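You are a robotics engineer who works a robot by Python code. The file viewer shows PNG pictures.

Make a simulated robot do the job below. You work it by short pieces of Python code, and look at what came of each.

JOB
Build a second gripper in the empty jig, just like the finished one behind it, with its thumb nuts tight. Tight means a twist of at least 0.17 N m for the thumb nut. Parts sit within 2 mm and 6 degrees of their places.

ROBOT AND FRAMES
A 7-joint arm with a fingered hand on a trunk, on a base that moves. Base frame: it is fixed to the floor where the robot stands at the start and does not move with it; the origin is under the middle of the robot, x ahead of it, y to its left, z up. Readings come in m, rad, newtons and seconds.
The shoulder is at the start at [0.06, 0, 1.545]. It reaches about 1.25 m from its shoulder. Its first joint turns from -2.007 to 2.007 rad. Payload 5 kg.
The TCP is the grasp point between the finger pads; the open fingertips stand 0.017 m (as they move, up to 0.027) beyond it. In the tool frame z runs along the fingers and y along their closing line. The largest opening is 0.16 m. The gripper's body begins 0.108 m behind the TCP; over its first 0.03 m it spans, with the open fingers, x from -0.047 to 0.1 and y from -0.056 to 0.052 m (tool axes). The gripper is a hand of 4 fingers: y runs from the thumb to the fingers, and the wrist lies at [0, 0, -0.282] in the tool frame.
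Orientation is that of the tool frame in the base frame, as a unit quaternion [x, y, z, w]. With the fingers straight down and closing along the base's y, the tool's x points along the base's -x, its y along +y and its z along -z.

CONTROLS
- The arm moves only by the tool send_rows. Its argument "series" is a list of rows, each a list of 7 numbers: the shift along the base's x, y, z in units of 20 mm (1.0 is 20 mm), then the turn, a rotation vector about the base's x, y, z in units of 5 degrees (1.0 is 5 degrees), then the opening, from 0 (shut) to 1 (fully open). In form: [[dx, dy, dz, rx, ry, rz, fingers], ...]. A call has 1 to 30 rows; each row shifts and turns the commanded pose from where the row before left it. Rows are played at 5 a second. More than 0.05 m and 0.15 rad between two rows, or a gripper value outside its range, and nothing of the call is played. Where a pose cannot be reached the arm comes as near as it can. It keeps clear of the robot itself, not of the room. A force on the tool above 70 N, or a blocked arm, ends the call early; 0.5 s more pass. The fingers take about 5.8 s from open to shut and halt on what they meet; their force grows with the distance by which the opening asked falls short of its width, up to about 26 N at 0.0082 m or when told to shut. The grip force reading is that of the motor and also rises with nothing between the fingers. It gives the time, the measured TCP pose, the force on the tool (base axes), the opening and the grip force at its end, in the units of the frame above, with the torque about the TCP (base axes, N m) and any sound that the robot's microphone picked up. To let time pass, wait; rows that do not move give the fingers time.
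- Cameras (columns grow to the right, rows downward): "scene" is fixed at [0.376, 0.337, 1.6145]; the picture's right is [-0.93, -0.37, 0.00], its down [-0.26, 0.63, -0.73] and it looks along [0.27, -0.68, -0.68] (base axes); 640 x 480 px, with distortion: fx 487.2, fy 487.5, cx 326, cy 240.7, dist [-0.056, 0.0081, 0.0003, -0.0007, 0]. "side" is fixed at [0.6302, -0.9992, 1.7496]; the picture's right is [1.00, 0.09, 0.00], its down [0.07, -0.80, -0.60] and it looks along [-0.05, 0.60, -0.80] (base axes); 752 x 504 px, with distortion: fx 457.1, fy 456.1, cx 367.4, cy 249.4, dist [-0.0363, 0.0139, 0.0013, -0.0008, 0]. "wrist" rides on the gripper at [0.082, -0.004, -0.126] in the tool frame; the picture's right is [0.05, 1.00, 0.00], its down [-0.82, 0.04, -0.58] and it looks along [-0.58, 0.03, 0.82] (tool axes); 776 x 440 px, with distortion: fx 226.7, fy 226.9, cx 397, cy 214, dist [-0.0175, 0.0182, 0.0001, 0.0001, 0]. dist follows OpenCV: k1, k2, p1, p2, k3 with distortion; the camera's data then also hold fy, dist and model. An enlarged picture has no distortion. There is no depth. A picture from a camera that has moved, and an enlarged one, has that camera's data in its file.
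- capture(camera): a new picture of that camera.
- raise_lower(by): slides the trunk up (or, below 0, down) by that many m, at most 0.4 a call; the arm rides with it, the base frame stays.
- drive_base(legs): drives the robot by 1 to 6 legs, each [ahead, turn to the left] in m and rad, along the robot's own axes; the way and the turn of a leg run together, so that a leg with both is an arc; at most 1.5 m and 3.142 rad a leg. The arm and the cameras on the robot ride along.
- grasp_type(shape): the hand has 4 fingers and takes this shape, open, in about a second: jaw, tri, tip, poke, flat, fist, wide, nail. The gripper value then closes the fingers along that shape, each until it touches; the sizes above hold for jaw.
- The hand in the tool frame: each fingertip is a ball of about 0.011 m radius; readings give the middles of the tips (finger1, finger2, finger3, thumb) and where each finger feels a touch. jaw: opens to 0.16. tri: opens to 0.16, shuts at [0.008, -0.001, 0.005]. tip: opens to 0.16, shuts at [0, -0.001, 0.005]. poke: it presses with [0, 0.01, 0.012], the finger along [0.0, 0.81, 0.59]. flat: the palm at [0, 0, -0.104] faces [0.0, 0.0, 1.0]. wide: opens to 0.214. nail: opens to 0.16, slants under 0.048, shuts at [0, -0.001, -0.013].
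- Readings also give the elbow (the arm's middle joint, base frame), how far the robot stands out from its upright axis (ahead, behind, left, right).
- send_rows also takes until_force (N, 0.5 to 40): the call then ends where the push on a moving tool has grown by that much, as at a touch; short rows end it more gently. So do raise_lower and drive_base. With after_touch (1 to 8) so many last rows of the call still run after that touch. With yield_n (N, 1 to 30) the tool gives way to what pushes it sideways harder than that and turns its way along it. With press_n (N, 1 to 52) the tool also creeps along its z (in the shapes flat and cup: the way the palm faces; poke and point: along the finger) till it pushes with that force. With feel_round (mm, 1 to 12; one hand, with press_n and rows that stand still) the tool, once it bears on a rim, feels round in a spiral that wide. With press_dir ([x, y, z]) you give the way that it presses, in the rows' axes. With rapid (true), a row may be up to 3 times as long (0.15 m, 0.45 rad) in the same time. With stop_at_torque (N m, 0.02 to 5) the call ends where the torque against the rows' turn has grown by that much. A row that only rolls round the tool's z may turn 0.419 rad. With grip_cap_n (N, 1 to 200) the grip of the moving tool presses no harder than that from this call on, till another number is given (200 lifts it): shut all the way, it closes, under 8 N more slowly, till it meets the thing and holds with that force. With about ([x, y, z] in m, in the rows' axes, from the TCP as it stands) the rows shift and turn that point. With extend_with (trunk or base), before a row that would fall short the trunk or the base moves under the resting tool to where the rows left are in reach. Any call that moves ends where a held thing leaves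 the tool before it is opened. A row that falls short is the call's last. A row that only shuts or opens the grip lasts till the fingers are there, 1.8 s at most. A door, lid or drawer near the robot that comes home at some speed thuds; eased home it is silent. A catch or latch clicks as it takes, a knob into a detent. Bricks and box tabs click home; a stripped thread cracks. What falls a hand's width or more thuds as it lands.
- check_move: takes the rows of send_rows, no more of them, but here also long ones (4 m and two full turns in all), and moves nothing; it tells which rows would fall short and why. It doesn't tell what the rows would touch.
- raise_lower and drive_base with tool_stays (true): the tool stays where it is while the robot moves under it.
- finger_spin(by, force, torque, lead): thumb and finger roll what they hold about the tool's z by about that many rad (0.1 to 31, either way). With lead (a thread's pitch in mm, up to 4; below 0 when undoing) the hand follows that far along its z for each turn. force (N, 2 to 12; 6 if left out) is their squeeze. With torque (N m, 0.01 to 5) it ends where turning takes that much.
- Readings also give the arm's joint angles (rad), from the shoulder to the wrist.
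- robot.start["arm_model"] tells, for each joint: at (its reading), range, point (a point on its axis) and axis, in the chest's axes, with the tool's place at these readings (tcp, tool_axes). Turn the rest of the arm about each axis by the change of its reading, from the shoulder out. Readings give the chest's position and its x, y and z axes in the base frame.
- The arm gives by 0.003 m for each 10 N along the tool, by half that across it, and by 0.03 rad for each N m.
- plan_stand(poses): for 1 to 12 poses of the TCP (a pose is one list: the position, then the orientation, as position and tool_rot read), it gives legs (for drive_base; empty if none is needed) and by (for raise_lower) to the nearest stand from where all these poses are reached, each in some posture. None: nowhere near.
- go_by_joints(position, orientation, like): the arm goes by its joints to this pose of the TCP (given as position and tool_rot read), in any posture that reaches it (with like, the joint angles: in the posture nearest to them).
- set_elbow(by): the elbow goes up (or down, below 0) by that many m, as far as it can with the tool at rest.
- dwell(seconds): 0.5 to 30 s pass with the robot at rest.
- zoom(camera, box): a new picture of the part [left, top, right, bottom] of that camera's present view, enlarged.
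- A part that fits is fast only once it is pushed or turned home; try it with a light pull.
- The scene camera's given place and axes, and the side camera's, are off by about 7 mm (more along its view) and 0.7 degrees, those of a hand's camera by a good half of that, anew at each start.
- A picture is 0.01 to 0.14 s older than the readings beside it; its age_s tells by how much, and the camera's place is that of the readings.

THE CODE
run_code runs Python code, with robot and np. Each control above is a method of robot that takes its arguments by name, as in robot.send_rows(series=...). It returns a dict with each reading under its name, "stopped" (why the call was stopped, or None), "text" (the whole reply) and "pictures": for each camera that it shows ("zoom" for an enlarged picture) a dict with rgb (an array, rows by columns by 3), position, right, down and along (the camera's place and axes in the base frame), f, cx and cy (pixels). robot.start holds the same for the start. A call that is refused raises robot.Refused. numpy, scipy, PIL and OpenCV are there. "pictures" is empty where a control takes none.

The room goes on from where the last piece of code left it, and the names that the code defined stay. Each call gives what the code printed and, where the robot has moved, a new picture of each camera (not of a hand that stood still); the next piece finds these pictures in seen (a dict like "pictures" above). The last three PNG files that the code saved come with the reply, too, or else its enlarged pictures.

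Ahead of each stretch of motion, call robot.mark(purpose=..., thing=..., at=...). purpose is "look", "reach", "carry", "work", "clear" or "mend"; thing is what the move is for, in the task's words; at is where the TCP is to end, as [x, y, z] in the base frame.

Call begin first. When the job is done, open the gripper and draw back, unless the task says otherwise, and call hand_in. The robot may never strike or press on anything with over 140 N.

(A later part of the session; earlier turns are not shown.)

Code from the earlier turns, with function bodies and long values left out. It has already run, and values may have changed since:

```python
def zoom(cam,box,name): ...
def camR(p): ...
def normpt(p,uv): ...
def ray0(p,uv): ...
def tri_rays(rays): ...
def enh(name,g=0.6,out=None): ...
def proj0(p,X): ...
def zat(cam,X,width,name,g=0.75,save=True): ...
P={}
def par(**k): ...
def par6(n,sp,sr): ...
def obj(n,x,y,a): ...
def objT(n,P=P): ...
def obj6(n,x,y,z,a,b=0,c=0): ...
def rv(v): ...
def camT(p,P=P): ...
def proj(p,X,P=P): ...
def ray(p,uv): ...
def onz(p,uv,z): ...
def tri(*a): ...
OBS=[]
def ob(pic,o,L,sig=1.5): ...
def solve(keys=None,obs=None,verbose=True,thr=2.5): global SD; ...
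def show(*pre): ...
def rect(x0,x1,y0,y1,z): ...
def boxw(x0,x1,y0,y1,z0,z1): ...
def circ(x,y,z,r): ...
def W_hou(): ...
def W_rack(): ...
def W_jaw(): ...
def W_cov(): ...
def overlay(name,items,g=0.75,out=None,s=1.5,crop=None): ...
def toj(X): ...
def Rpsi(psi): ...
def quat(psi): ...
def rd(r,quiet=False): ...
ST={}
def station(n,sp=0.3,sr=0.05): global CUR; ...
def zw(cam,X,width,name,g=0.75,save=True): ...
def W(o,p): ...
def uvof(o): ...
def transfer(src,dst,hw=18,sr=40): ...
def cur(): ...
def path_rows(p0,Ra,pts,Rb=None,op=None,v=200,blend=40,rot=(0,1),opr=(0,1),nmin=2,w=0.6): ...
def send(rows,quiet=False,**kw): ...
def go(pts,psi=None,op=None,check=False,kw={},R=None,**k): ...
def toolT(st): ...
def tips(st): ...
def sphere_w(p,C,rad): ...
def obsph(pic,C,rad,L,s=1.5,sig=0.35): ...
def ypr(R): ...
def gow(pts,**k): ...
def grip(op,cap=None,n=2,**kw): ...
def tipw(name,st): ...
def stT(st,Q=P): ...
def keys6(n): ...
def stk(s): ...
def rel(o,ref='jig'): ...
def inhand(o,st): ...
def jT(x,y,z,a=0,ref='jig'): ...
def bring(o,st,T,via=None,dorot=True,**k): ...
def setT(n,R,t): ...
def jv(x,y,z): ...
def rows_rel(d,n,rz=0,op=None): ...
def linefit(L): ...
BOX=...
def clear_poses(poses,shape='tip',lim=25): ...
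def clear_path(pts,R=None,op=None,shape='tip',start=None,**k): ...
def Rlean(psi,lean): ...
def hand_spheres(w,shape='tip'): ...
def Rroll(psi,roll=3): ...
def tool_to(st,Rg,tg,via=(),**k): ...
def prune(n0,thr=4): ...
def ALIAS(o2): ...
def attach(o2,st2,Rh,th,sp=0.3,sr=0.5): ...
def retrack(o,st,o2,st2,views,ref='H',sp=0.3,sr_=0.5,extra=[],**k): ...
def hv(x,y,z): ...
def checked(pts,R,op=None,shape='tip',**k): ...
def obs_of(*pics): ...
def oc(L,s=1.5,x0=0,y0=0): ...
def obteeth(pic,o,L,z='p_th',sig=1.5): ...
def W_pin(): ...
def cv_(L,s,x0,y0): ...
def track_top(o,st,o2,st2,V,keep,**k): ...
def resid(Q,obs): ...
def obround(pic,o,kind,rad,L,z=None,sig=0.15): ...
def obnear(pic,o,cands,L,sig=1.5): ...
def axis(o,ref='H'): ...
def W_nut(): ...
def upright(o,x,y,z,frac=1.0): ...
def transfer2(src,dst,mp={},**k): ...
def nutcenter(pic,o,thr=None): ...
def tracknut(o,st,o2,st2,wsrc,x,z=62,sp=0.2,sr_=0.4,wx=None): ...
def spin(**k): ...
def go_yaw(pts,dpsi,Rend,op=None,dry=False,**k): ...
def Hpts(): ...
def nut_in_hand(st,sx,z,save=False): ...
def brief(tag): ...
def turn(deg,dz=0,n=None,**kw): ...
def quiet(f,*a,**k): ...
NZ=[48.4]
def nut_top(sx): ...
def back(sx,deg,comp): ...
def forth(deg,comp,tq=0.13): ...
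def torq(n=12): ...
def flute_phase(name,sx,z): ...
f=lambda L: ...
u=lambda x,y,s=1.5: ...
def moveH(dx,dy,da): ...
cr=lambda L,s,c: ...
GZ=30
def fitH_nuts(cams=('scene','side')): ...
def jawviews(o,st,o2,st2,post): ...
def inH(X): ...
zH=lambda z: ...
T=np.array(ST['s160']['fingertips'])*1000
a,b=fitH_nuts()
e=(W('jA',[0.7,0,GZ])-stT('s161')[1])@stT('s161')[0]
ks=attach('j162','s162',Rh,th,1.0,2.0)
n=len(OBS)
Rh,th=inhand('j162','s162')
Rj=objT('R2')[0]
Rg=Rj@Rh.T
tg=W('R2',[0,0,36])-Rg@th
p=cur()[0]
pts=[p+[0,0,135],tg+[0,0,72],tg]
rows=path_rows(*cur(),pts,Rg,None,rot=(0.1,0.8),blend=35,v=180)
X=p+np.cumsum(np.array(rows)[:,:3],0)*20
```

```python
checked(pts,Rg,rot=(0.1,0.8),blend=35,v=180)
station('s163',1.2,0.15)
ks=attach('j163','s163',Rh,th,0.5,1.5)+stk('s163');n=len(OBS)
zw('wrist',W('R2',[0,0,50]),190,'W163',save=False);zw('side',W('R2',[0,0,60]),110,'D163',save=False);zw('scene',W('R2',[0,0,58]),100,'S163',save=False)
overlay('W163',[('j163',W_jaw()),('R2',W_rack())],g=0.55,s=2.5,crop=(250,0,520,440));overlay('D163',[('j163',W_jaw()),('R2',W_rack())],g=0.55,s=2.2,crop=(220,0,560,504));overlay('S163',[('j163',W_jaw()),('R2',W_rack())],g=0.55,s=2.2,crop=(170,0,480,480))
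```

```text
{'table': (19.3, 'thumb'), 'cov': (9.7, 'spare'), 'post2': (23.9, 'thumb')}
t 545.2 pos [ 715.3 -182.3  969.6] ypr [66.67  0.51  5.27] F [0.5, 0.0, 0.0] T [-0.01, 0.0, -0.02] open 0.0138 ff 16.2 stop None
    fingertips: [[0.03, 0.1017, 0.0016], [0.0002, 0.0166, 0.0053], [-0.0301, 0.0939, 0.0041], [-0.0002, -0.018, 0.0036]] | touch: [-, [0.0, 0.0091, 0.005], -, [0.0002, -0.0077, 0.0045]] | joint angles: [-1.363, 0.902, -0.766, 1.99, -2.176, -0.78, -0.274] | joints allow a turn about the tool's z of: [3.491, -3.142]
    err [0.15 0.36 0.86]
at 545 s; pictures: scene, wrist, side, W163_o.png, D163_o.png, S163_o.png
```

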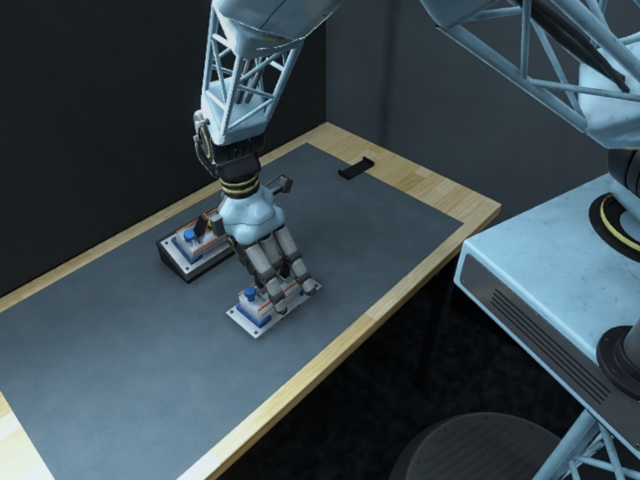

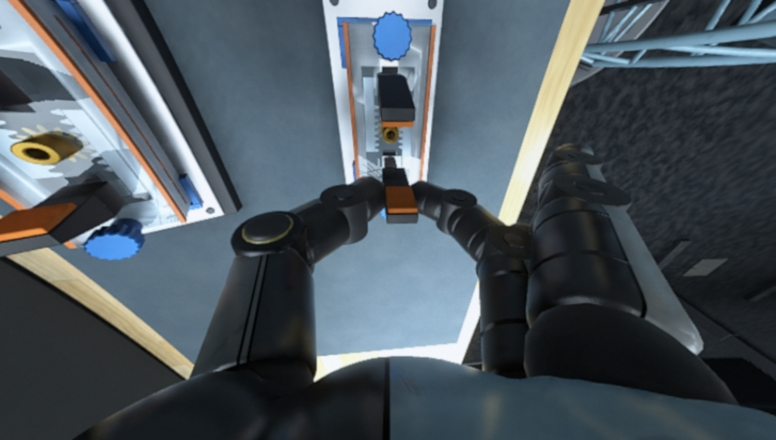

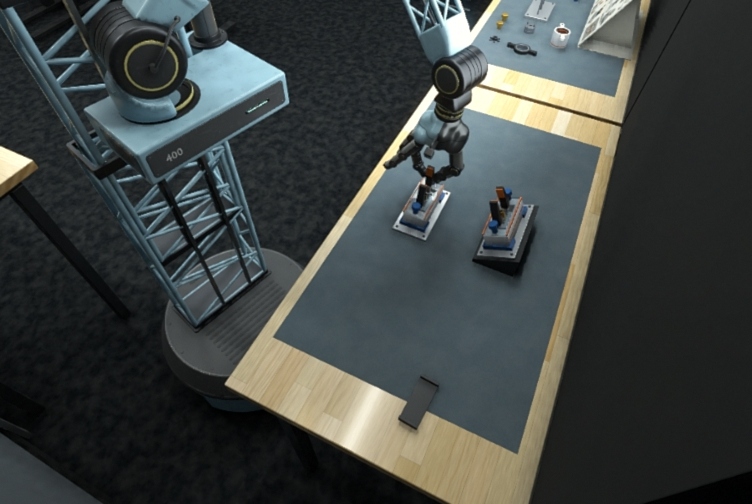

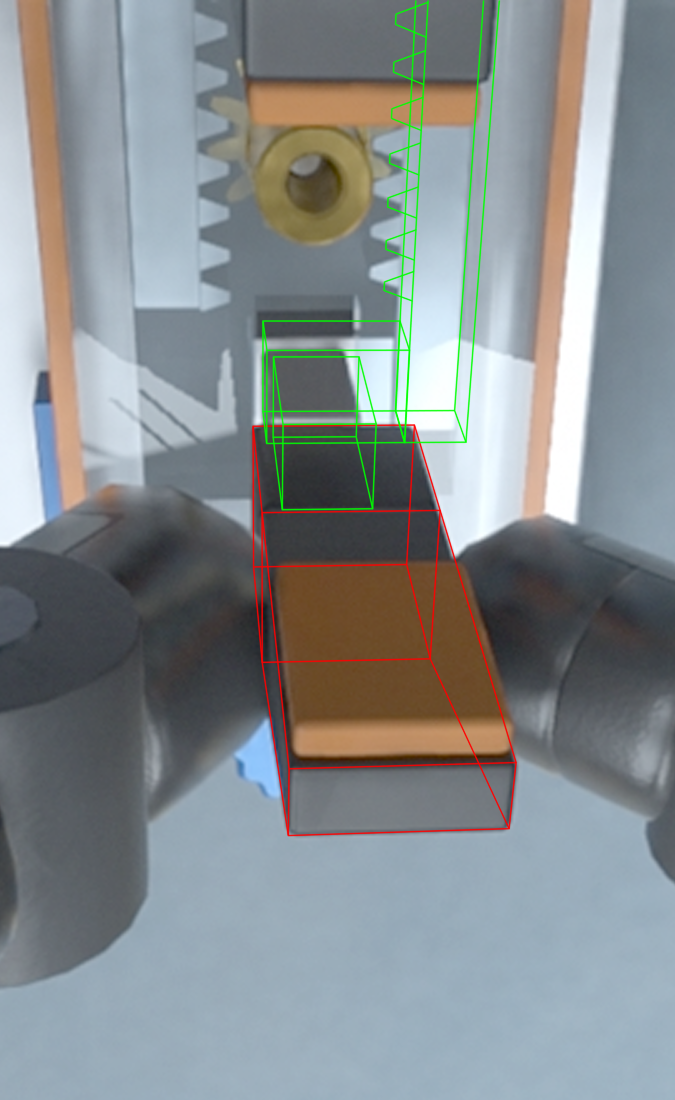

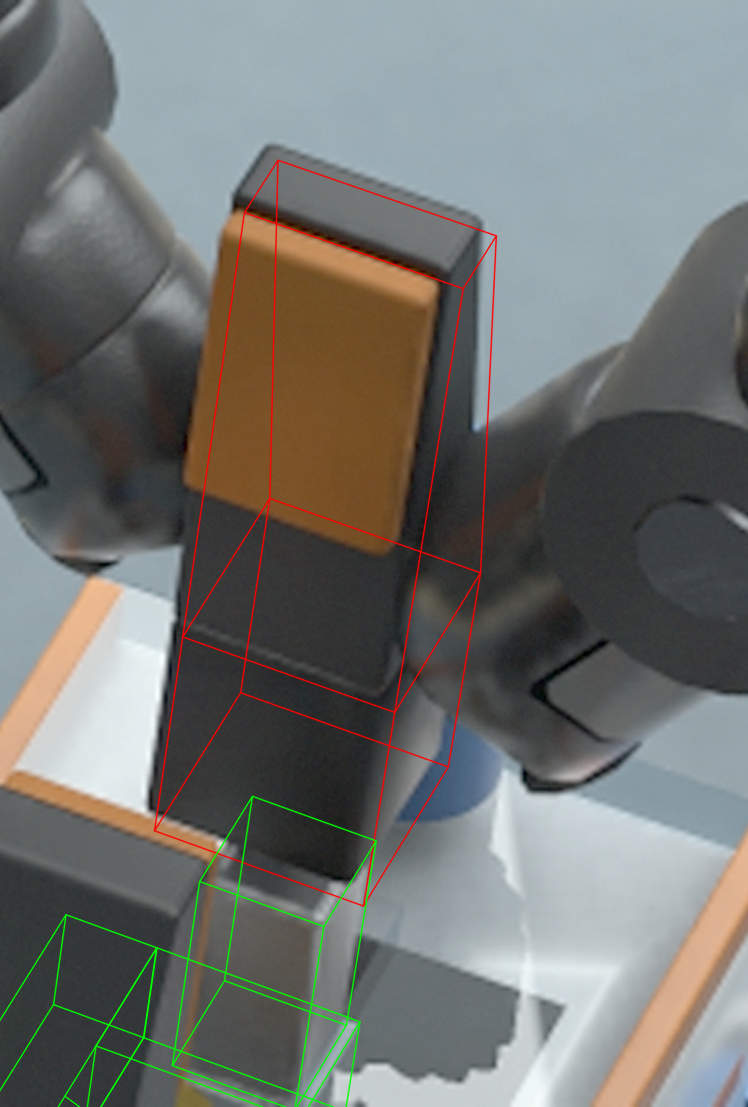

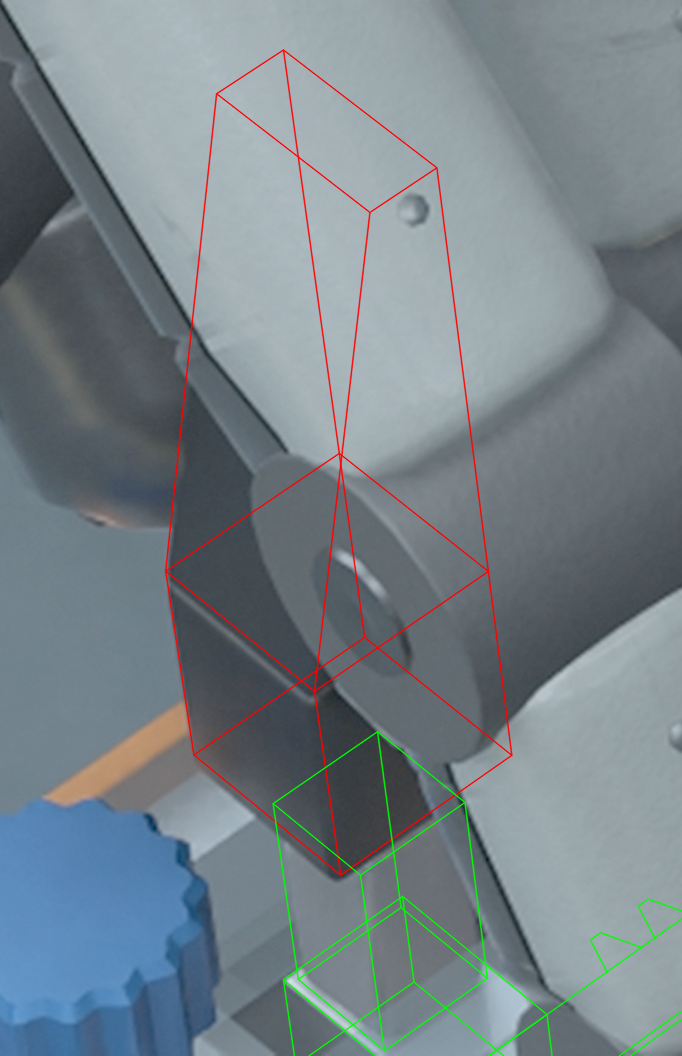

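```python
del OBS[n:]
ob('D163','j163',list(zip(['j_a-j_tt,-j_b,j_zt','j_a-j_tt,j_b,j_zt','j_a,-j_b,j_zt','j_a,j_b,j_zt','j_a,-j_b,j_zb','j_a,j_b,j_zb','j_a,-j_b,0','j_a,j_b,0'],cr([(267,142),(484,217),(233,193),(450,270),(174,617),(385,694),(147,810),(355,886)],2.2,(220,0)))),1.0)
ob('S163','j163',list(zip(['-j_a,j_b,0','-j_a,-j_b,0','-j_a,j_b,j_zb','-j_a,-j_b,j_zb'],cr([(192,762),(339,883),(165,578),(313,698)],2.2,(170,0)))),1.0)
ob('W163','j163',list(zip(['j_a,j_b,0','j_a,-j_b,0','j_a-j_tt,j_b,j_zt','j_a-j_tt,-j_b,j_zt'],cr([(253,426),(414,425),(288,835),(509,828)],2.5,(250,0)))),1.0)
ob('W163','R2',[('r_bx,r_by,r_h',cr([(252,338)],2.5,(250,0))[0])],1.5)
solve(ks,OBS[n:]);print(rel('j163','R2'),[round(P[k],2) for k in ks])
overlay('W163',[('j163',W_jaw()),('R2',W_rack()),('R1',W_rack())],g=0.55,s=2.5,crop=(250,0,520,440))
```

```text
rms 0.3110612227925548
(array([-1.75, -1.04, 35.89]), array([-0.18,  0.  ,  0.14])) [0.06, -0.03, -0.13, 0.12, -0.19, 0.26, 1.11, 0.76, 0.14, -0.09, 0.04, -0.0]
at 545 s; pictures: W163_o.png
```

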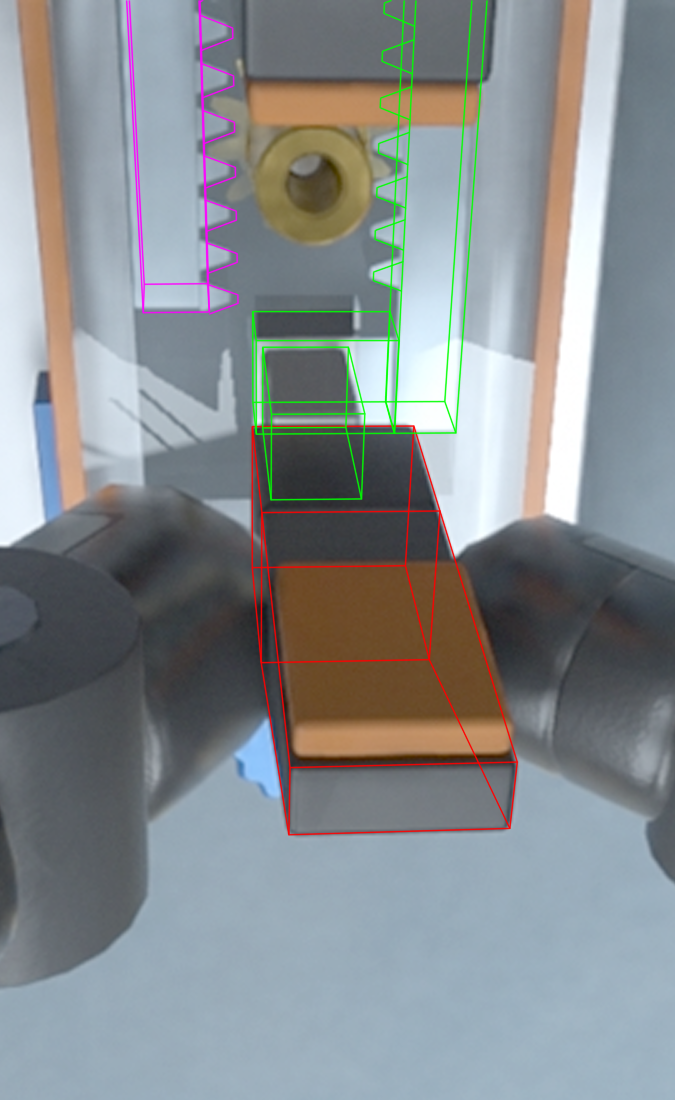

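```python
bring('j163','s163',jT(0,0,15.5,0,'R2'),via=[(0,0,18)],dorot=False,v=14,blend=1.5,kw=dict(until_force=4,quiet=True));brief('down')
Rh,th=inhand('j163','s163');station('s164',1.2,0.15)
for i in range(6): P[f's164_{i}']=P[f's163_{i}']
ks=attach('j164','s164',Rh,th,0.5,1.5)+stk('s164');n=len(OBS);print(rel('j164','R2'))
setT('J2',*jT(0,0,16.5,0,'R2'))
def views2(tag):
    zw('wrist',W('R2',[0,0,40]),190,'W'+tag,save=False);zw('side',W('H',[29,0,78]),110,'D'+tag,save=False);zw('scene',W('H',[29,0,70]),100,'S'+tag,save=False)
    overlay('W'+tag,[('J2',W_jaw()),('R2',W_rack())],g=0.55,s=2.5,crop=(250,0,520,440));overlay('D'+tag,[('J2',W_jaw()),('R2',W_rack())],g=0.55,s=2.2,crop=(220,0,560,504));overlay('S'+tag,[('J2',W_jaw()),('R2',W_rack())],g=0.55,s=2.2,crop=(170,0,480,480))
views2('164')
```

```text
shift [  0.28  -2.02 -20.39] turn [0. 0. 0.]
    err [ 0.32  1.92 -0.51]
down t 548.0 pos [27.5 -0.7 80.8] ypr [66.7  0.5  5.3] F [0.6, -0.5, -0.6] T [0.03, -0.04, 0.02] op 0.0138 15.8 | stopped in row 11: the force on the tool changed by as much as was asked; the commanded pose now lies on the row's line, as far along as the tool got 
(array([-0.05,  0.  , 16.82]), array([-0.26, -0.04,  0.2 ]))
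at 548 s; pictures: scene, wrist, side, W164_o.png, D164_o.png, S164_o.png
```

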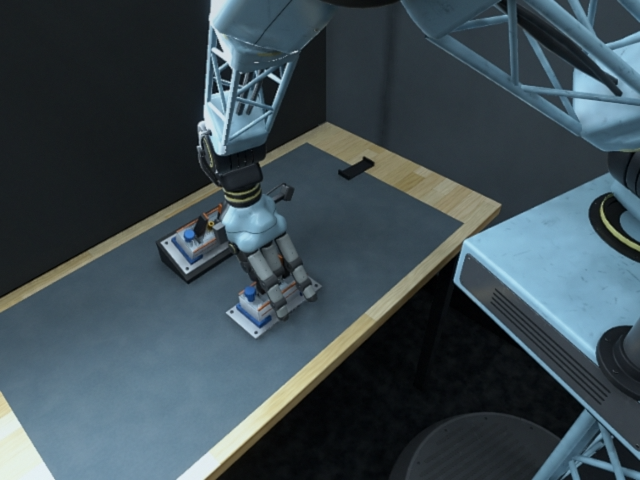

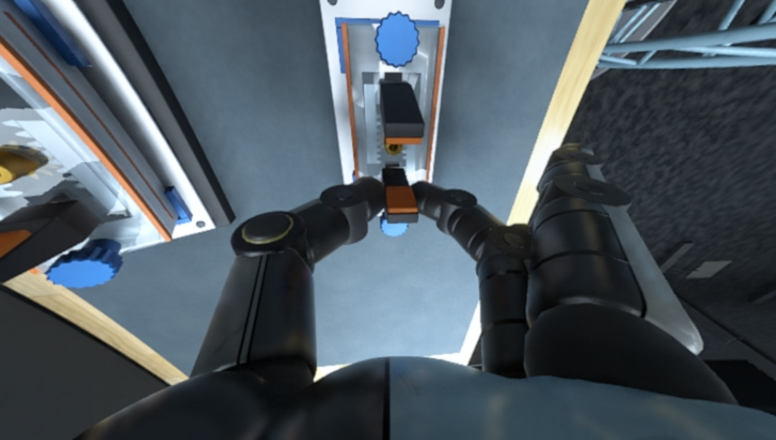

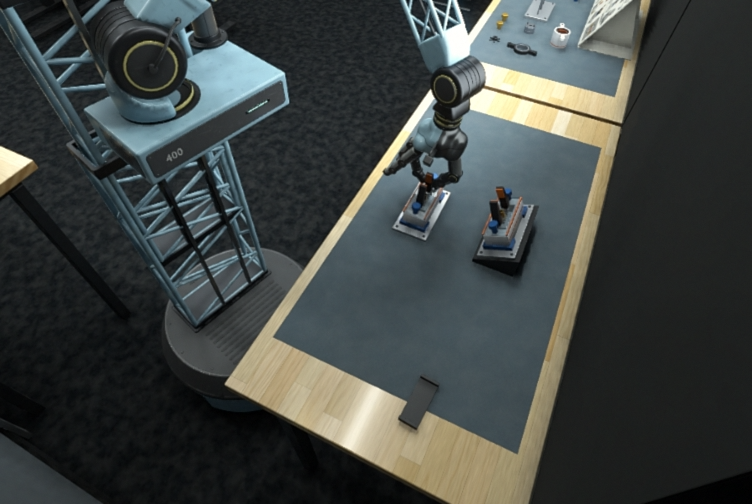

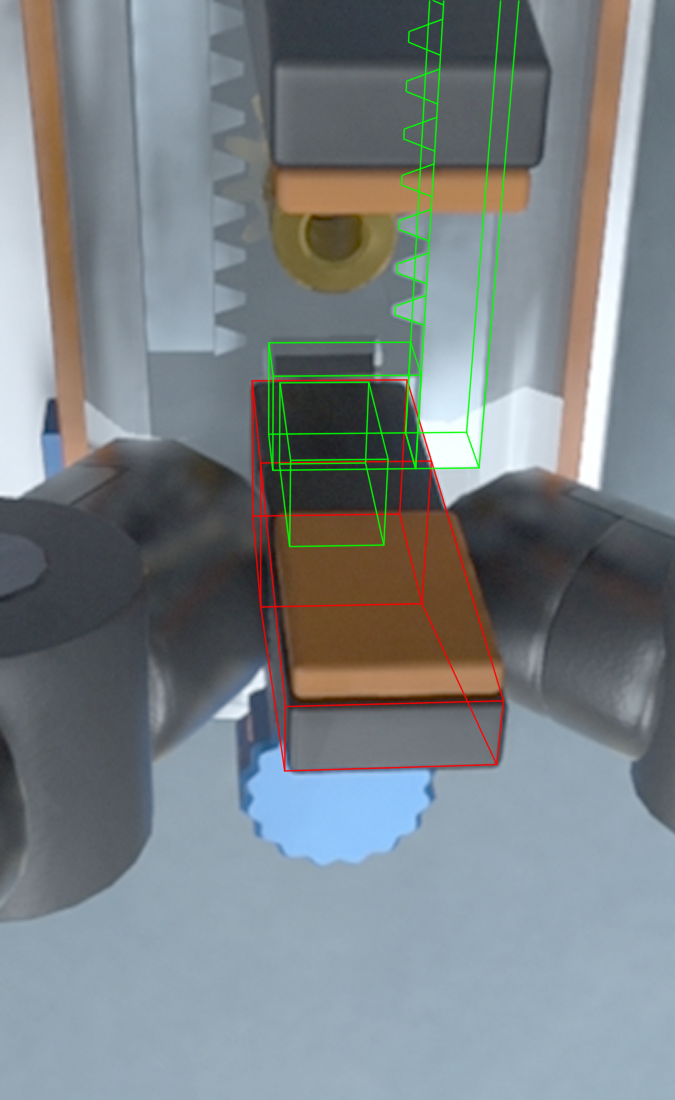

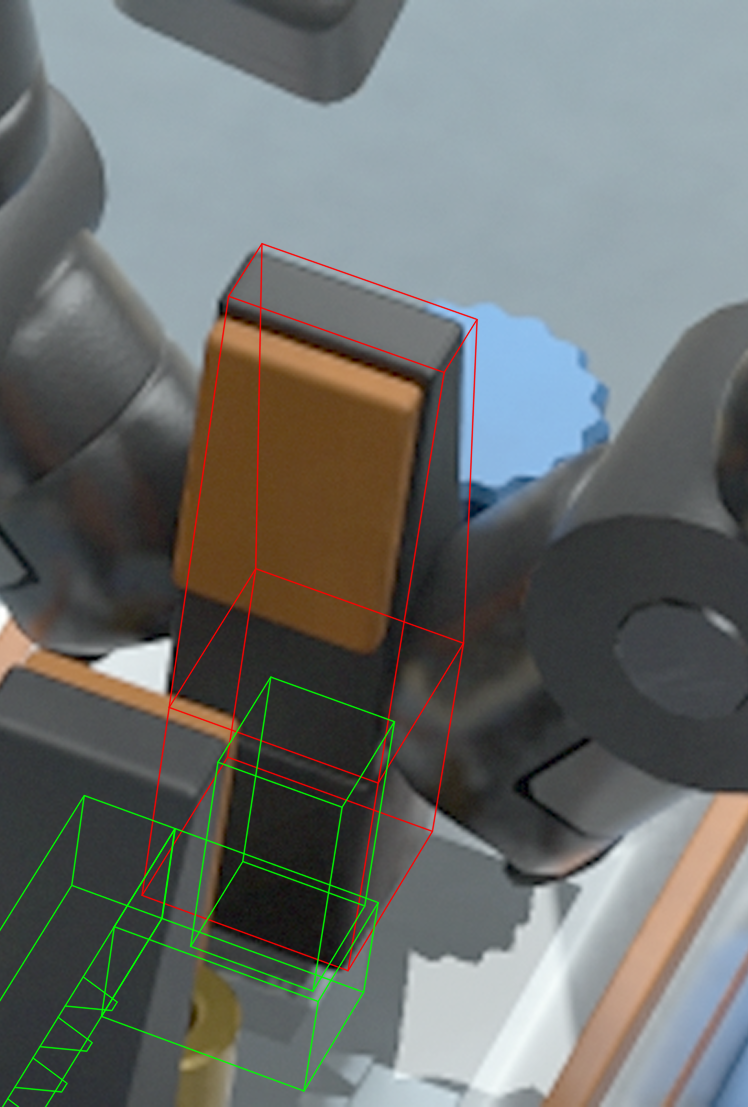

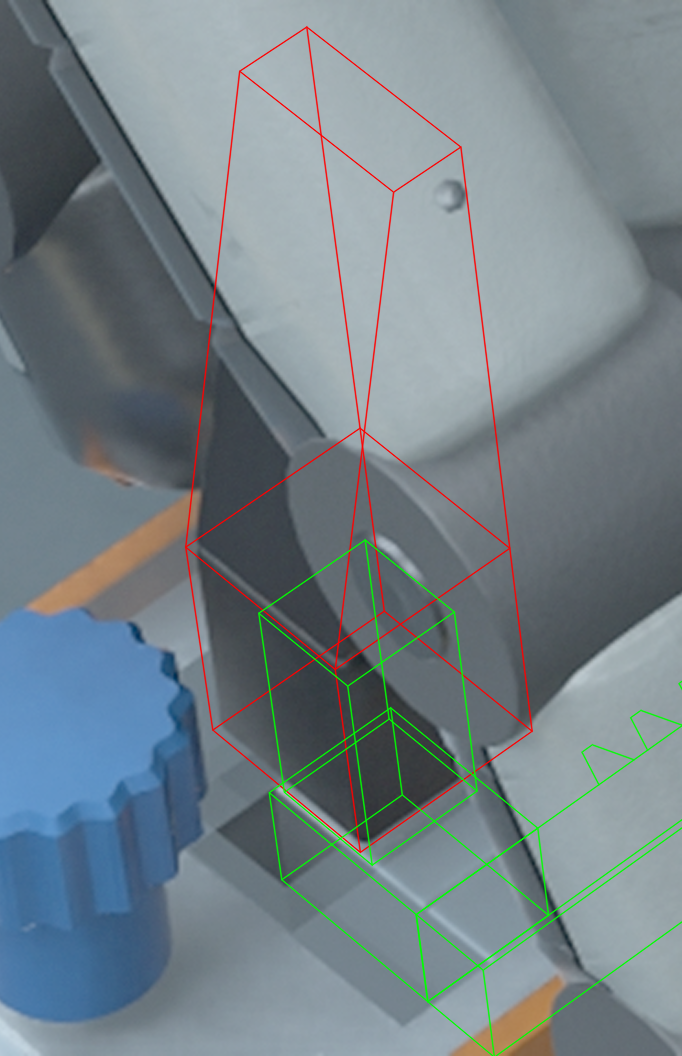

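```python
robot.mark(purpose='work',thing='jaw',at=list(map(float,(cur()[0]-[0,0,1])/1000)))
r=send(rows_rel([0,0,-5],6),quiet=True,until_force=9,grip_cap_n=24);brief('press')
up=0.4 if r['stopped'] else max(0,r['wrist_force'][2])*0.3
d=hv(2.5,-0.6,up)
robot.mark(purpose='mend',thing='rack and jaw',at=list(map(float,(cur()[0]+d)/1000)))
r=send(rows_rel(d,5),quiet=True,until_force=5);brief('slid')
station('s165',1.2,0.15)
setT('R2',*jT(30,0,30,180,'H'));setT('J2',*jT(30,0,46.5,180,'H'));views2('165')
```

```text
press t 549.9 pos [25.1 -1.7 80.8] ypr [66.7  0.5  5.3] F [0.7, -0.2, 2.7] T [-0.01, 0.0, -0.04] op 0.0137 23.7 | stopped in row 6: the force on the tool changed by as much as was asked; the commanded pose now lies on the row's line, as far along as the tool got 
slid t 551.3 pos [27.7 -0.1 80.5] ypr [66.7  0.5  5.3] F [0.7, -0.9, 0.4] T [0.01, 0.05, 0.03] op 0.0137 24.1 |
at 551 s; pictures: scene, wrist, side, W165_o.png, D165_o.png, S165_o.png
```

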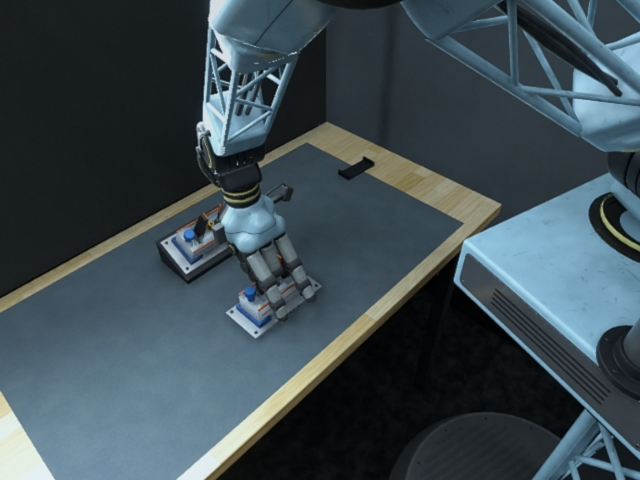

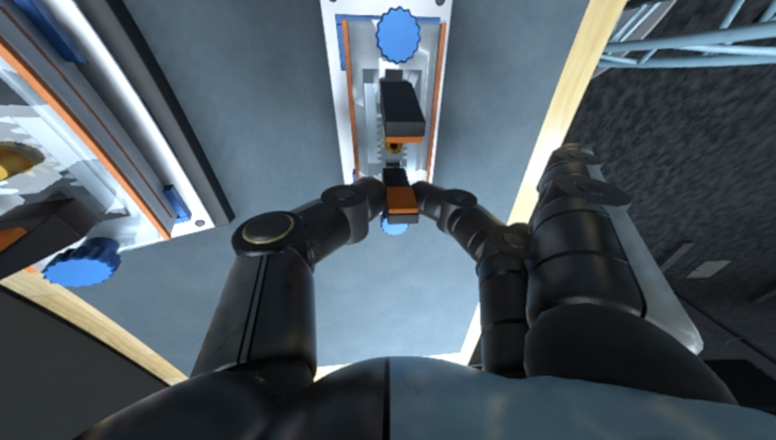

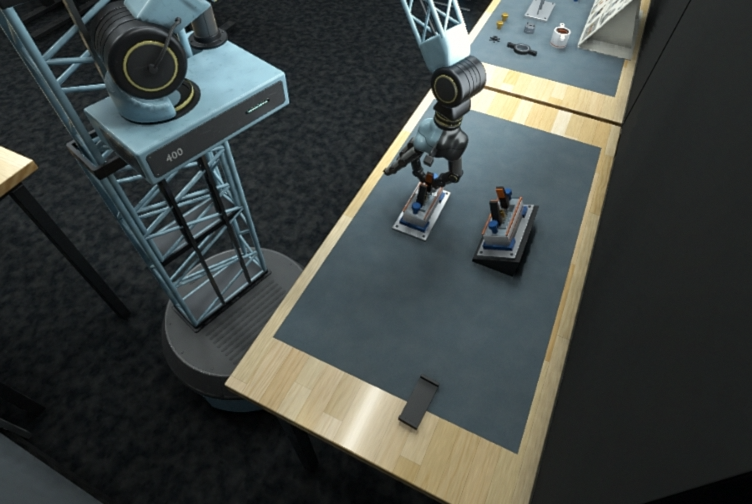

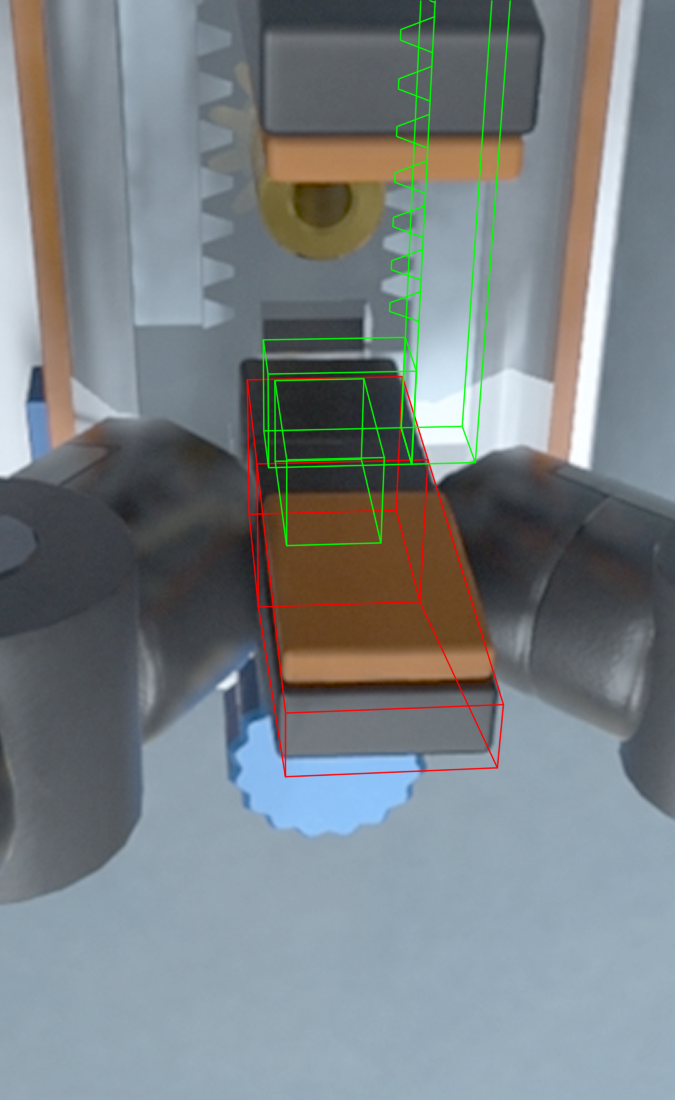

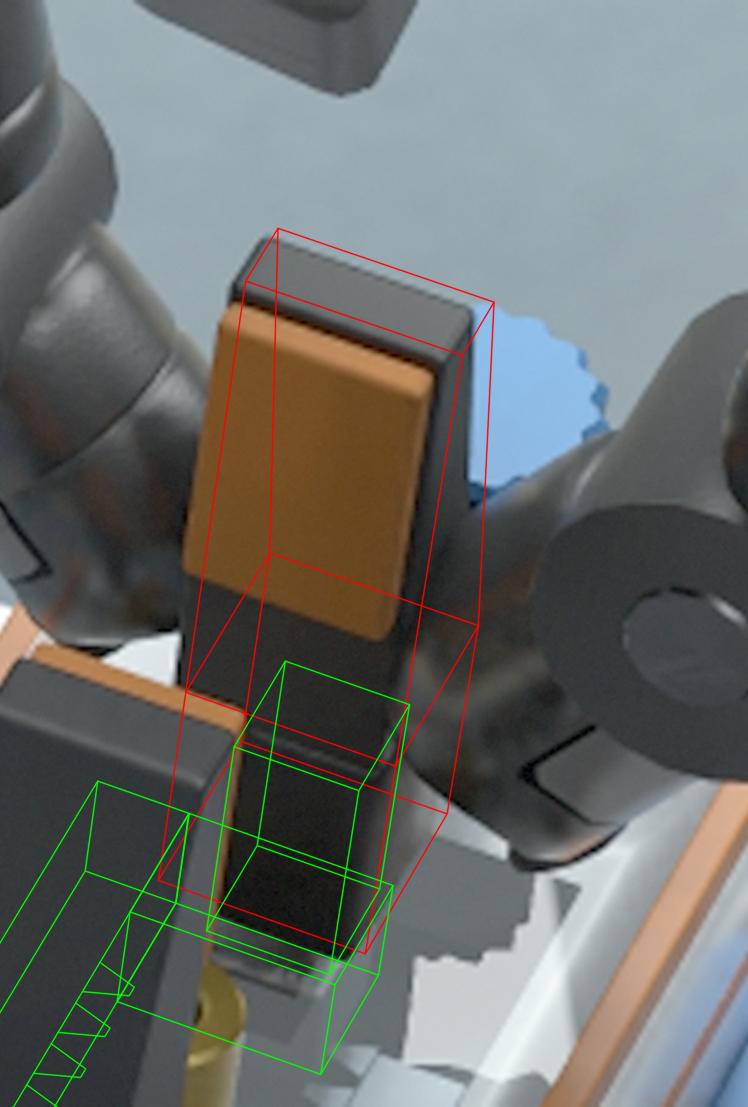

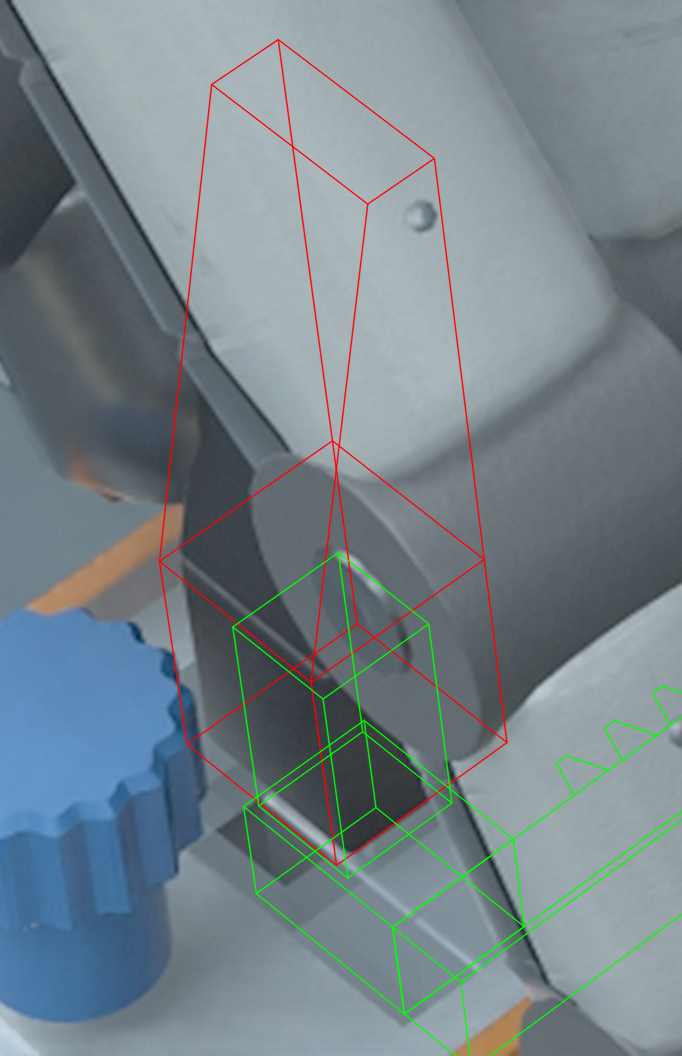

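```python
n=len(OBS)
ob('D165','J2',list(zip(['j_a-j_tt,-j_b,j_zt','j_a-j_tt,j_b,j_zt','j_a,-j_b,j_zt','j_a,j_b,j_zt','j_a,j_b,j_zb','j_a,j_b,0'],cr([(262,235),(475,310),(229,287),(443,363),(380,772),(353,958)],2.2,(220,0)))),1.0)
ob('S165','J2',list(zip(['-j_a,j_b,0','-j_a,-j_b,0','-j_a,j_b,j_zb','-j_a,-j_b,j_zb'],cr([(204,738),(349,858),(180,555),(325,676)],2.2,(170,0)))),1.0)
solve(keys6('J2'),OBS[n:]);print(rel('J2','H'))
a_,m_=cr([(260,797),(244,806)],2.2,(170,0));print('R2',inH(onz('S165',a_,zH(39.7)))-inH(onz('S165',m_,zH(39.7)))+[30,0,0])
```

```text
rms 0.5820695526518038
(array([28.98,  0.59, 46.65]), array([179.33,   0.35,   0.12]))
R2 [28.62  0.18  0.  ]
at 551 s; pictures: none, as the robot has not moved
```

```python
r=send(rows_rel(hv(1.4,-0.4,0),3),quiet=True,until_force=5);brief('slid')
station('s166',1.2,0.15)
setT('J2',*jT(30,0,46.5,180,'H'));views2('166')
```

```text
slid t 552.2 pos [30.6 -1.4 80.8] ypr [66.7  0.5  5.3] F [0.1, -1.3, 0.5] T [-0.04, 0.01, 0.0] op 0.0137 23.7 |
at 552 s; pictures: scene, wrist, side, W166_o.png, D166_o.png, S166_o.png
```

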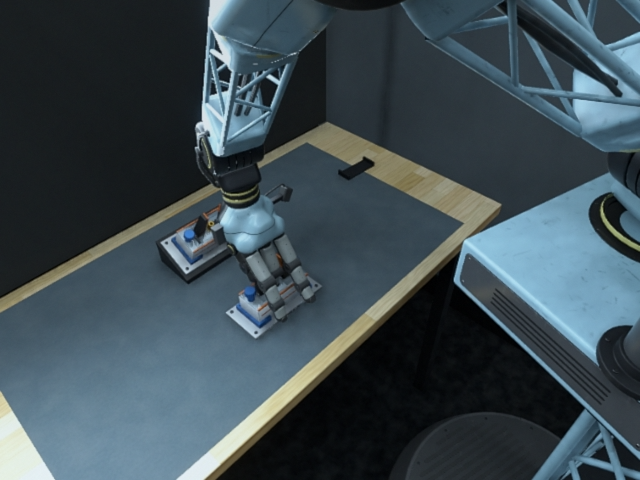

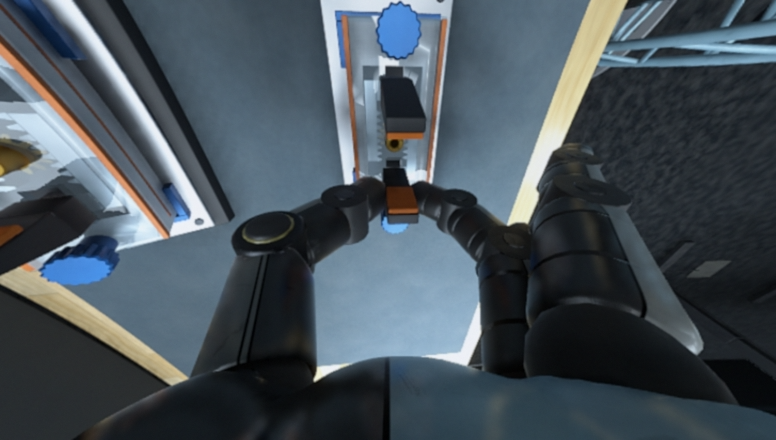

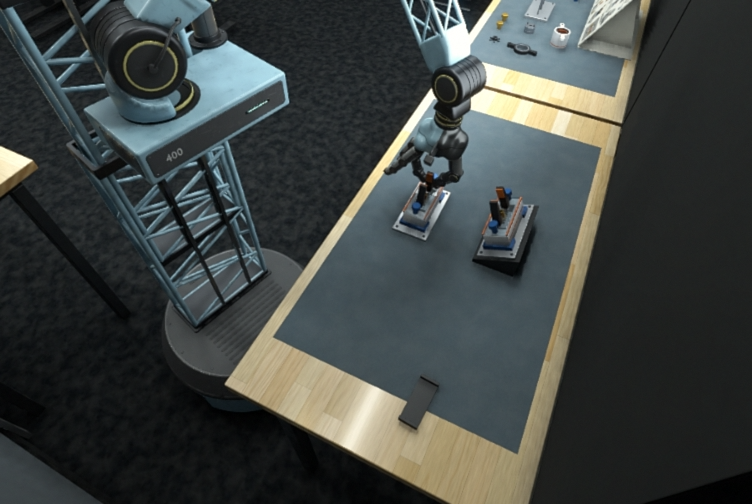

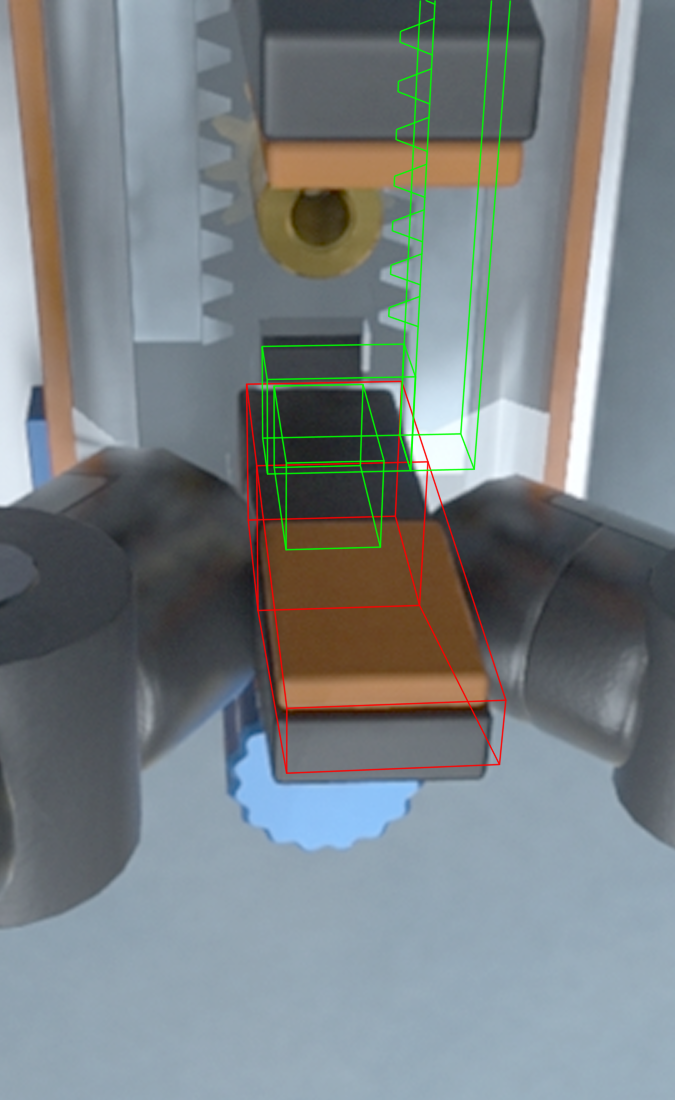

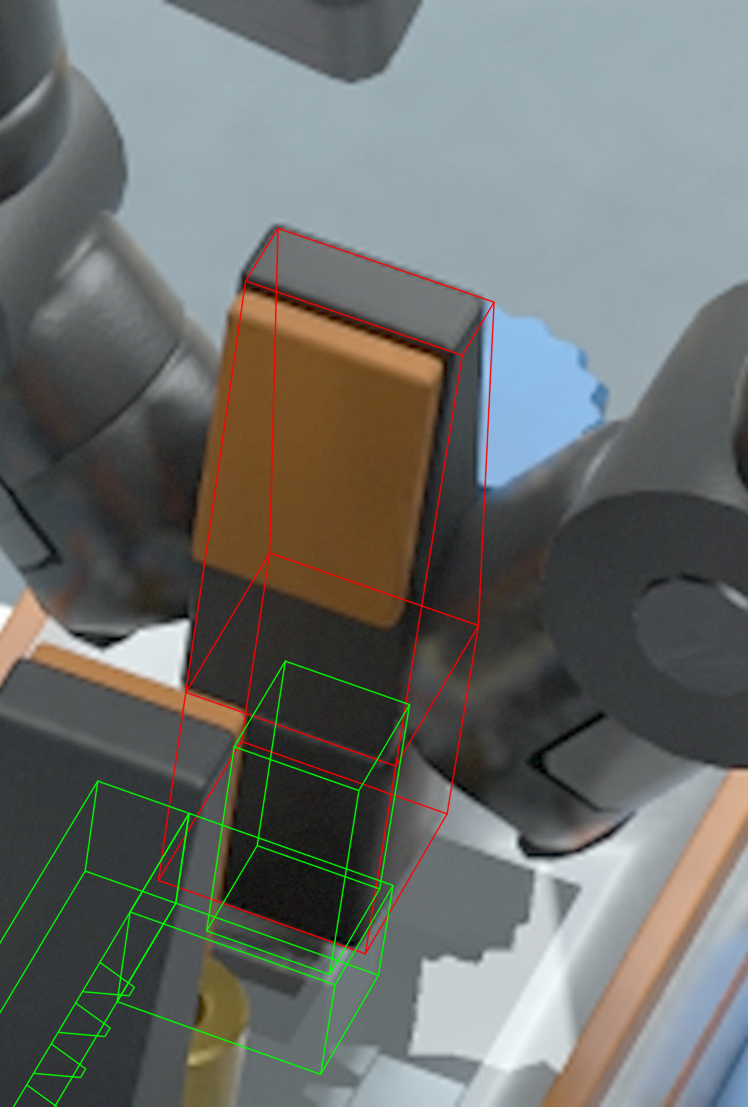

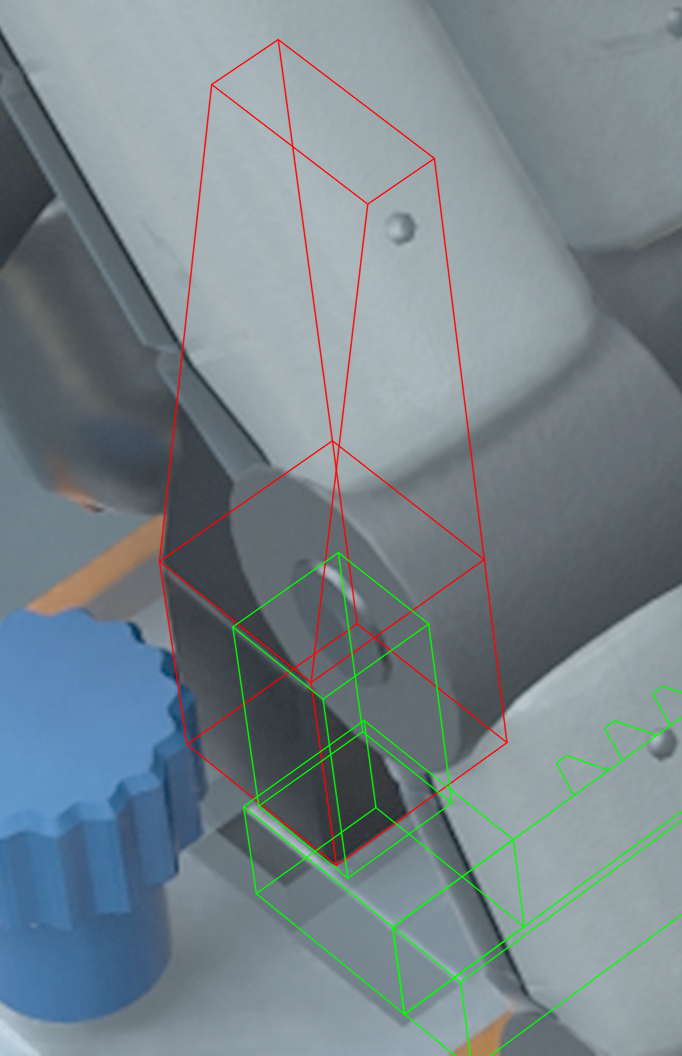

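```python
p=cur()[0];end=p+[0,0,175]+hv(-10,15,0)
robot.mark(purpose='clear',thing='jaw',at=list(map(float,end/1000)))
grip(0.032,cap=12,n=1,quiet=True);brief('open')
checked([p+[0,0,80],end],Rpsi(68),0.07,rot=(0.35,1),opr=(0.0,1),blend=25,v=110)
a,b=fitH_nuts();moveH(*((a+b)/2)[:2],np.degrees(np.arctan2(a[1]-b[1],a[0]-b[0])));print(rel('H','jig'))
NZ[0]=45.3;print(nut_top(56),nut_top(-56))
ideal=lambda ref:[(jT(0,0,8,0,ref),W_hou()),(jT(-30,0,54.45,0,ref),W_jaw()),(jT(30,0,54.45,180,ref),W_jaw()),(jT(56,0,53.4,0,ref),W_nut()),(jT(-56,0,53.4,0,ref),W_nut())]
zw('scene',W('jig',[0,0,55]),190,'Sf',save=False);overlay('Sf',ideal('jig'),g=0.8,s=2)
zw('side',W('jig',[0,0,55]),240,'Df',save=False);overlay('Df',ideal('jig'),g=0.8,s=2)
```

```text
open t 554.0 pos [30.7 -1.4 80.6] ypr [66.7  0.5  5.3] F [-0.11, -0.22, 0.5] T [0.01, 0.01, 0.02] op 0.0337 0.0 |  
{'housing': (21.0, 'thumb'), 'post2': (15.6, 'thumb')}
t 556.9 pos [ 697.1 -183.5 1123. ] ypr [67.98 -0.22 -0.29] F [-0.6, -0.2, 0.8] T [-0.01, 0.0, 0.02] open 0.069 ff 0.0 stop None
    fingertips: [[0.03, 0.1252, -0.0153], [0.0001, 0.0447, 0.0066], [-0.0301, 0.1252, -0.0151], [-0.0002, -0.0469, 0.0044]] | joint angles: [-1.576, 0.639, -1.004, 2.08, -2.391, -0.833, -0.148] | joints allow a turn about the tool's z of: [3.491, -3.142]
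    err [-2.95 -0.04 -0.7 ]
56 [[55.88  0.16 70.77]]
-56 [[-55.92  -0.04  70.77]
 [-56.13  -0.1   70.77]]
(array([-0.22,  0.14,  8.  ]), array([-0.48,  0.  ,  0.  ]))
(array([56.  , -0.  , 45.34]), 1) (array([-55.89,   0.05,  45.1 ]), 2)
at 557 s; pictures: scene, wrist, side, Sf_o.png, Df_o.png
```

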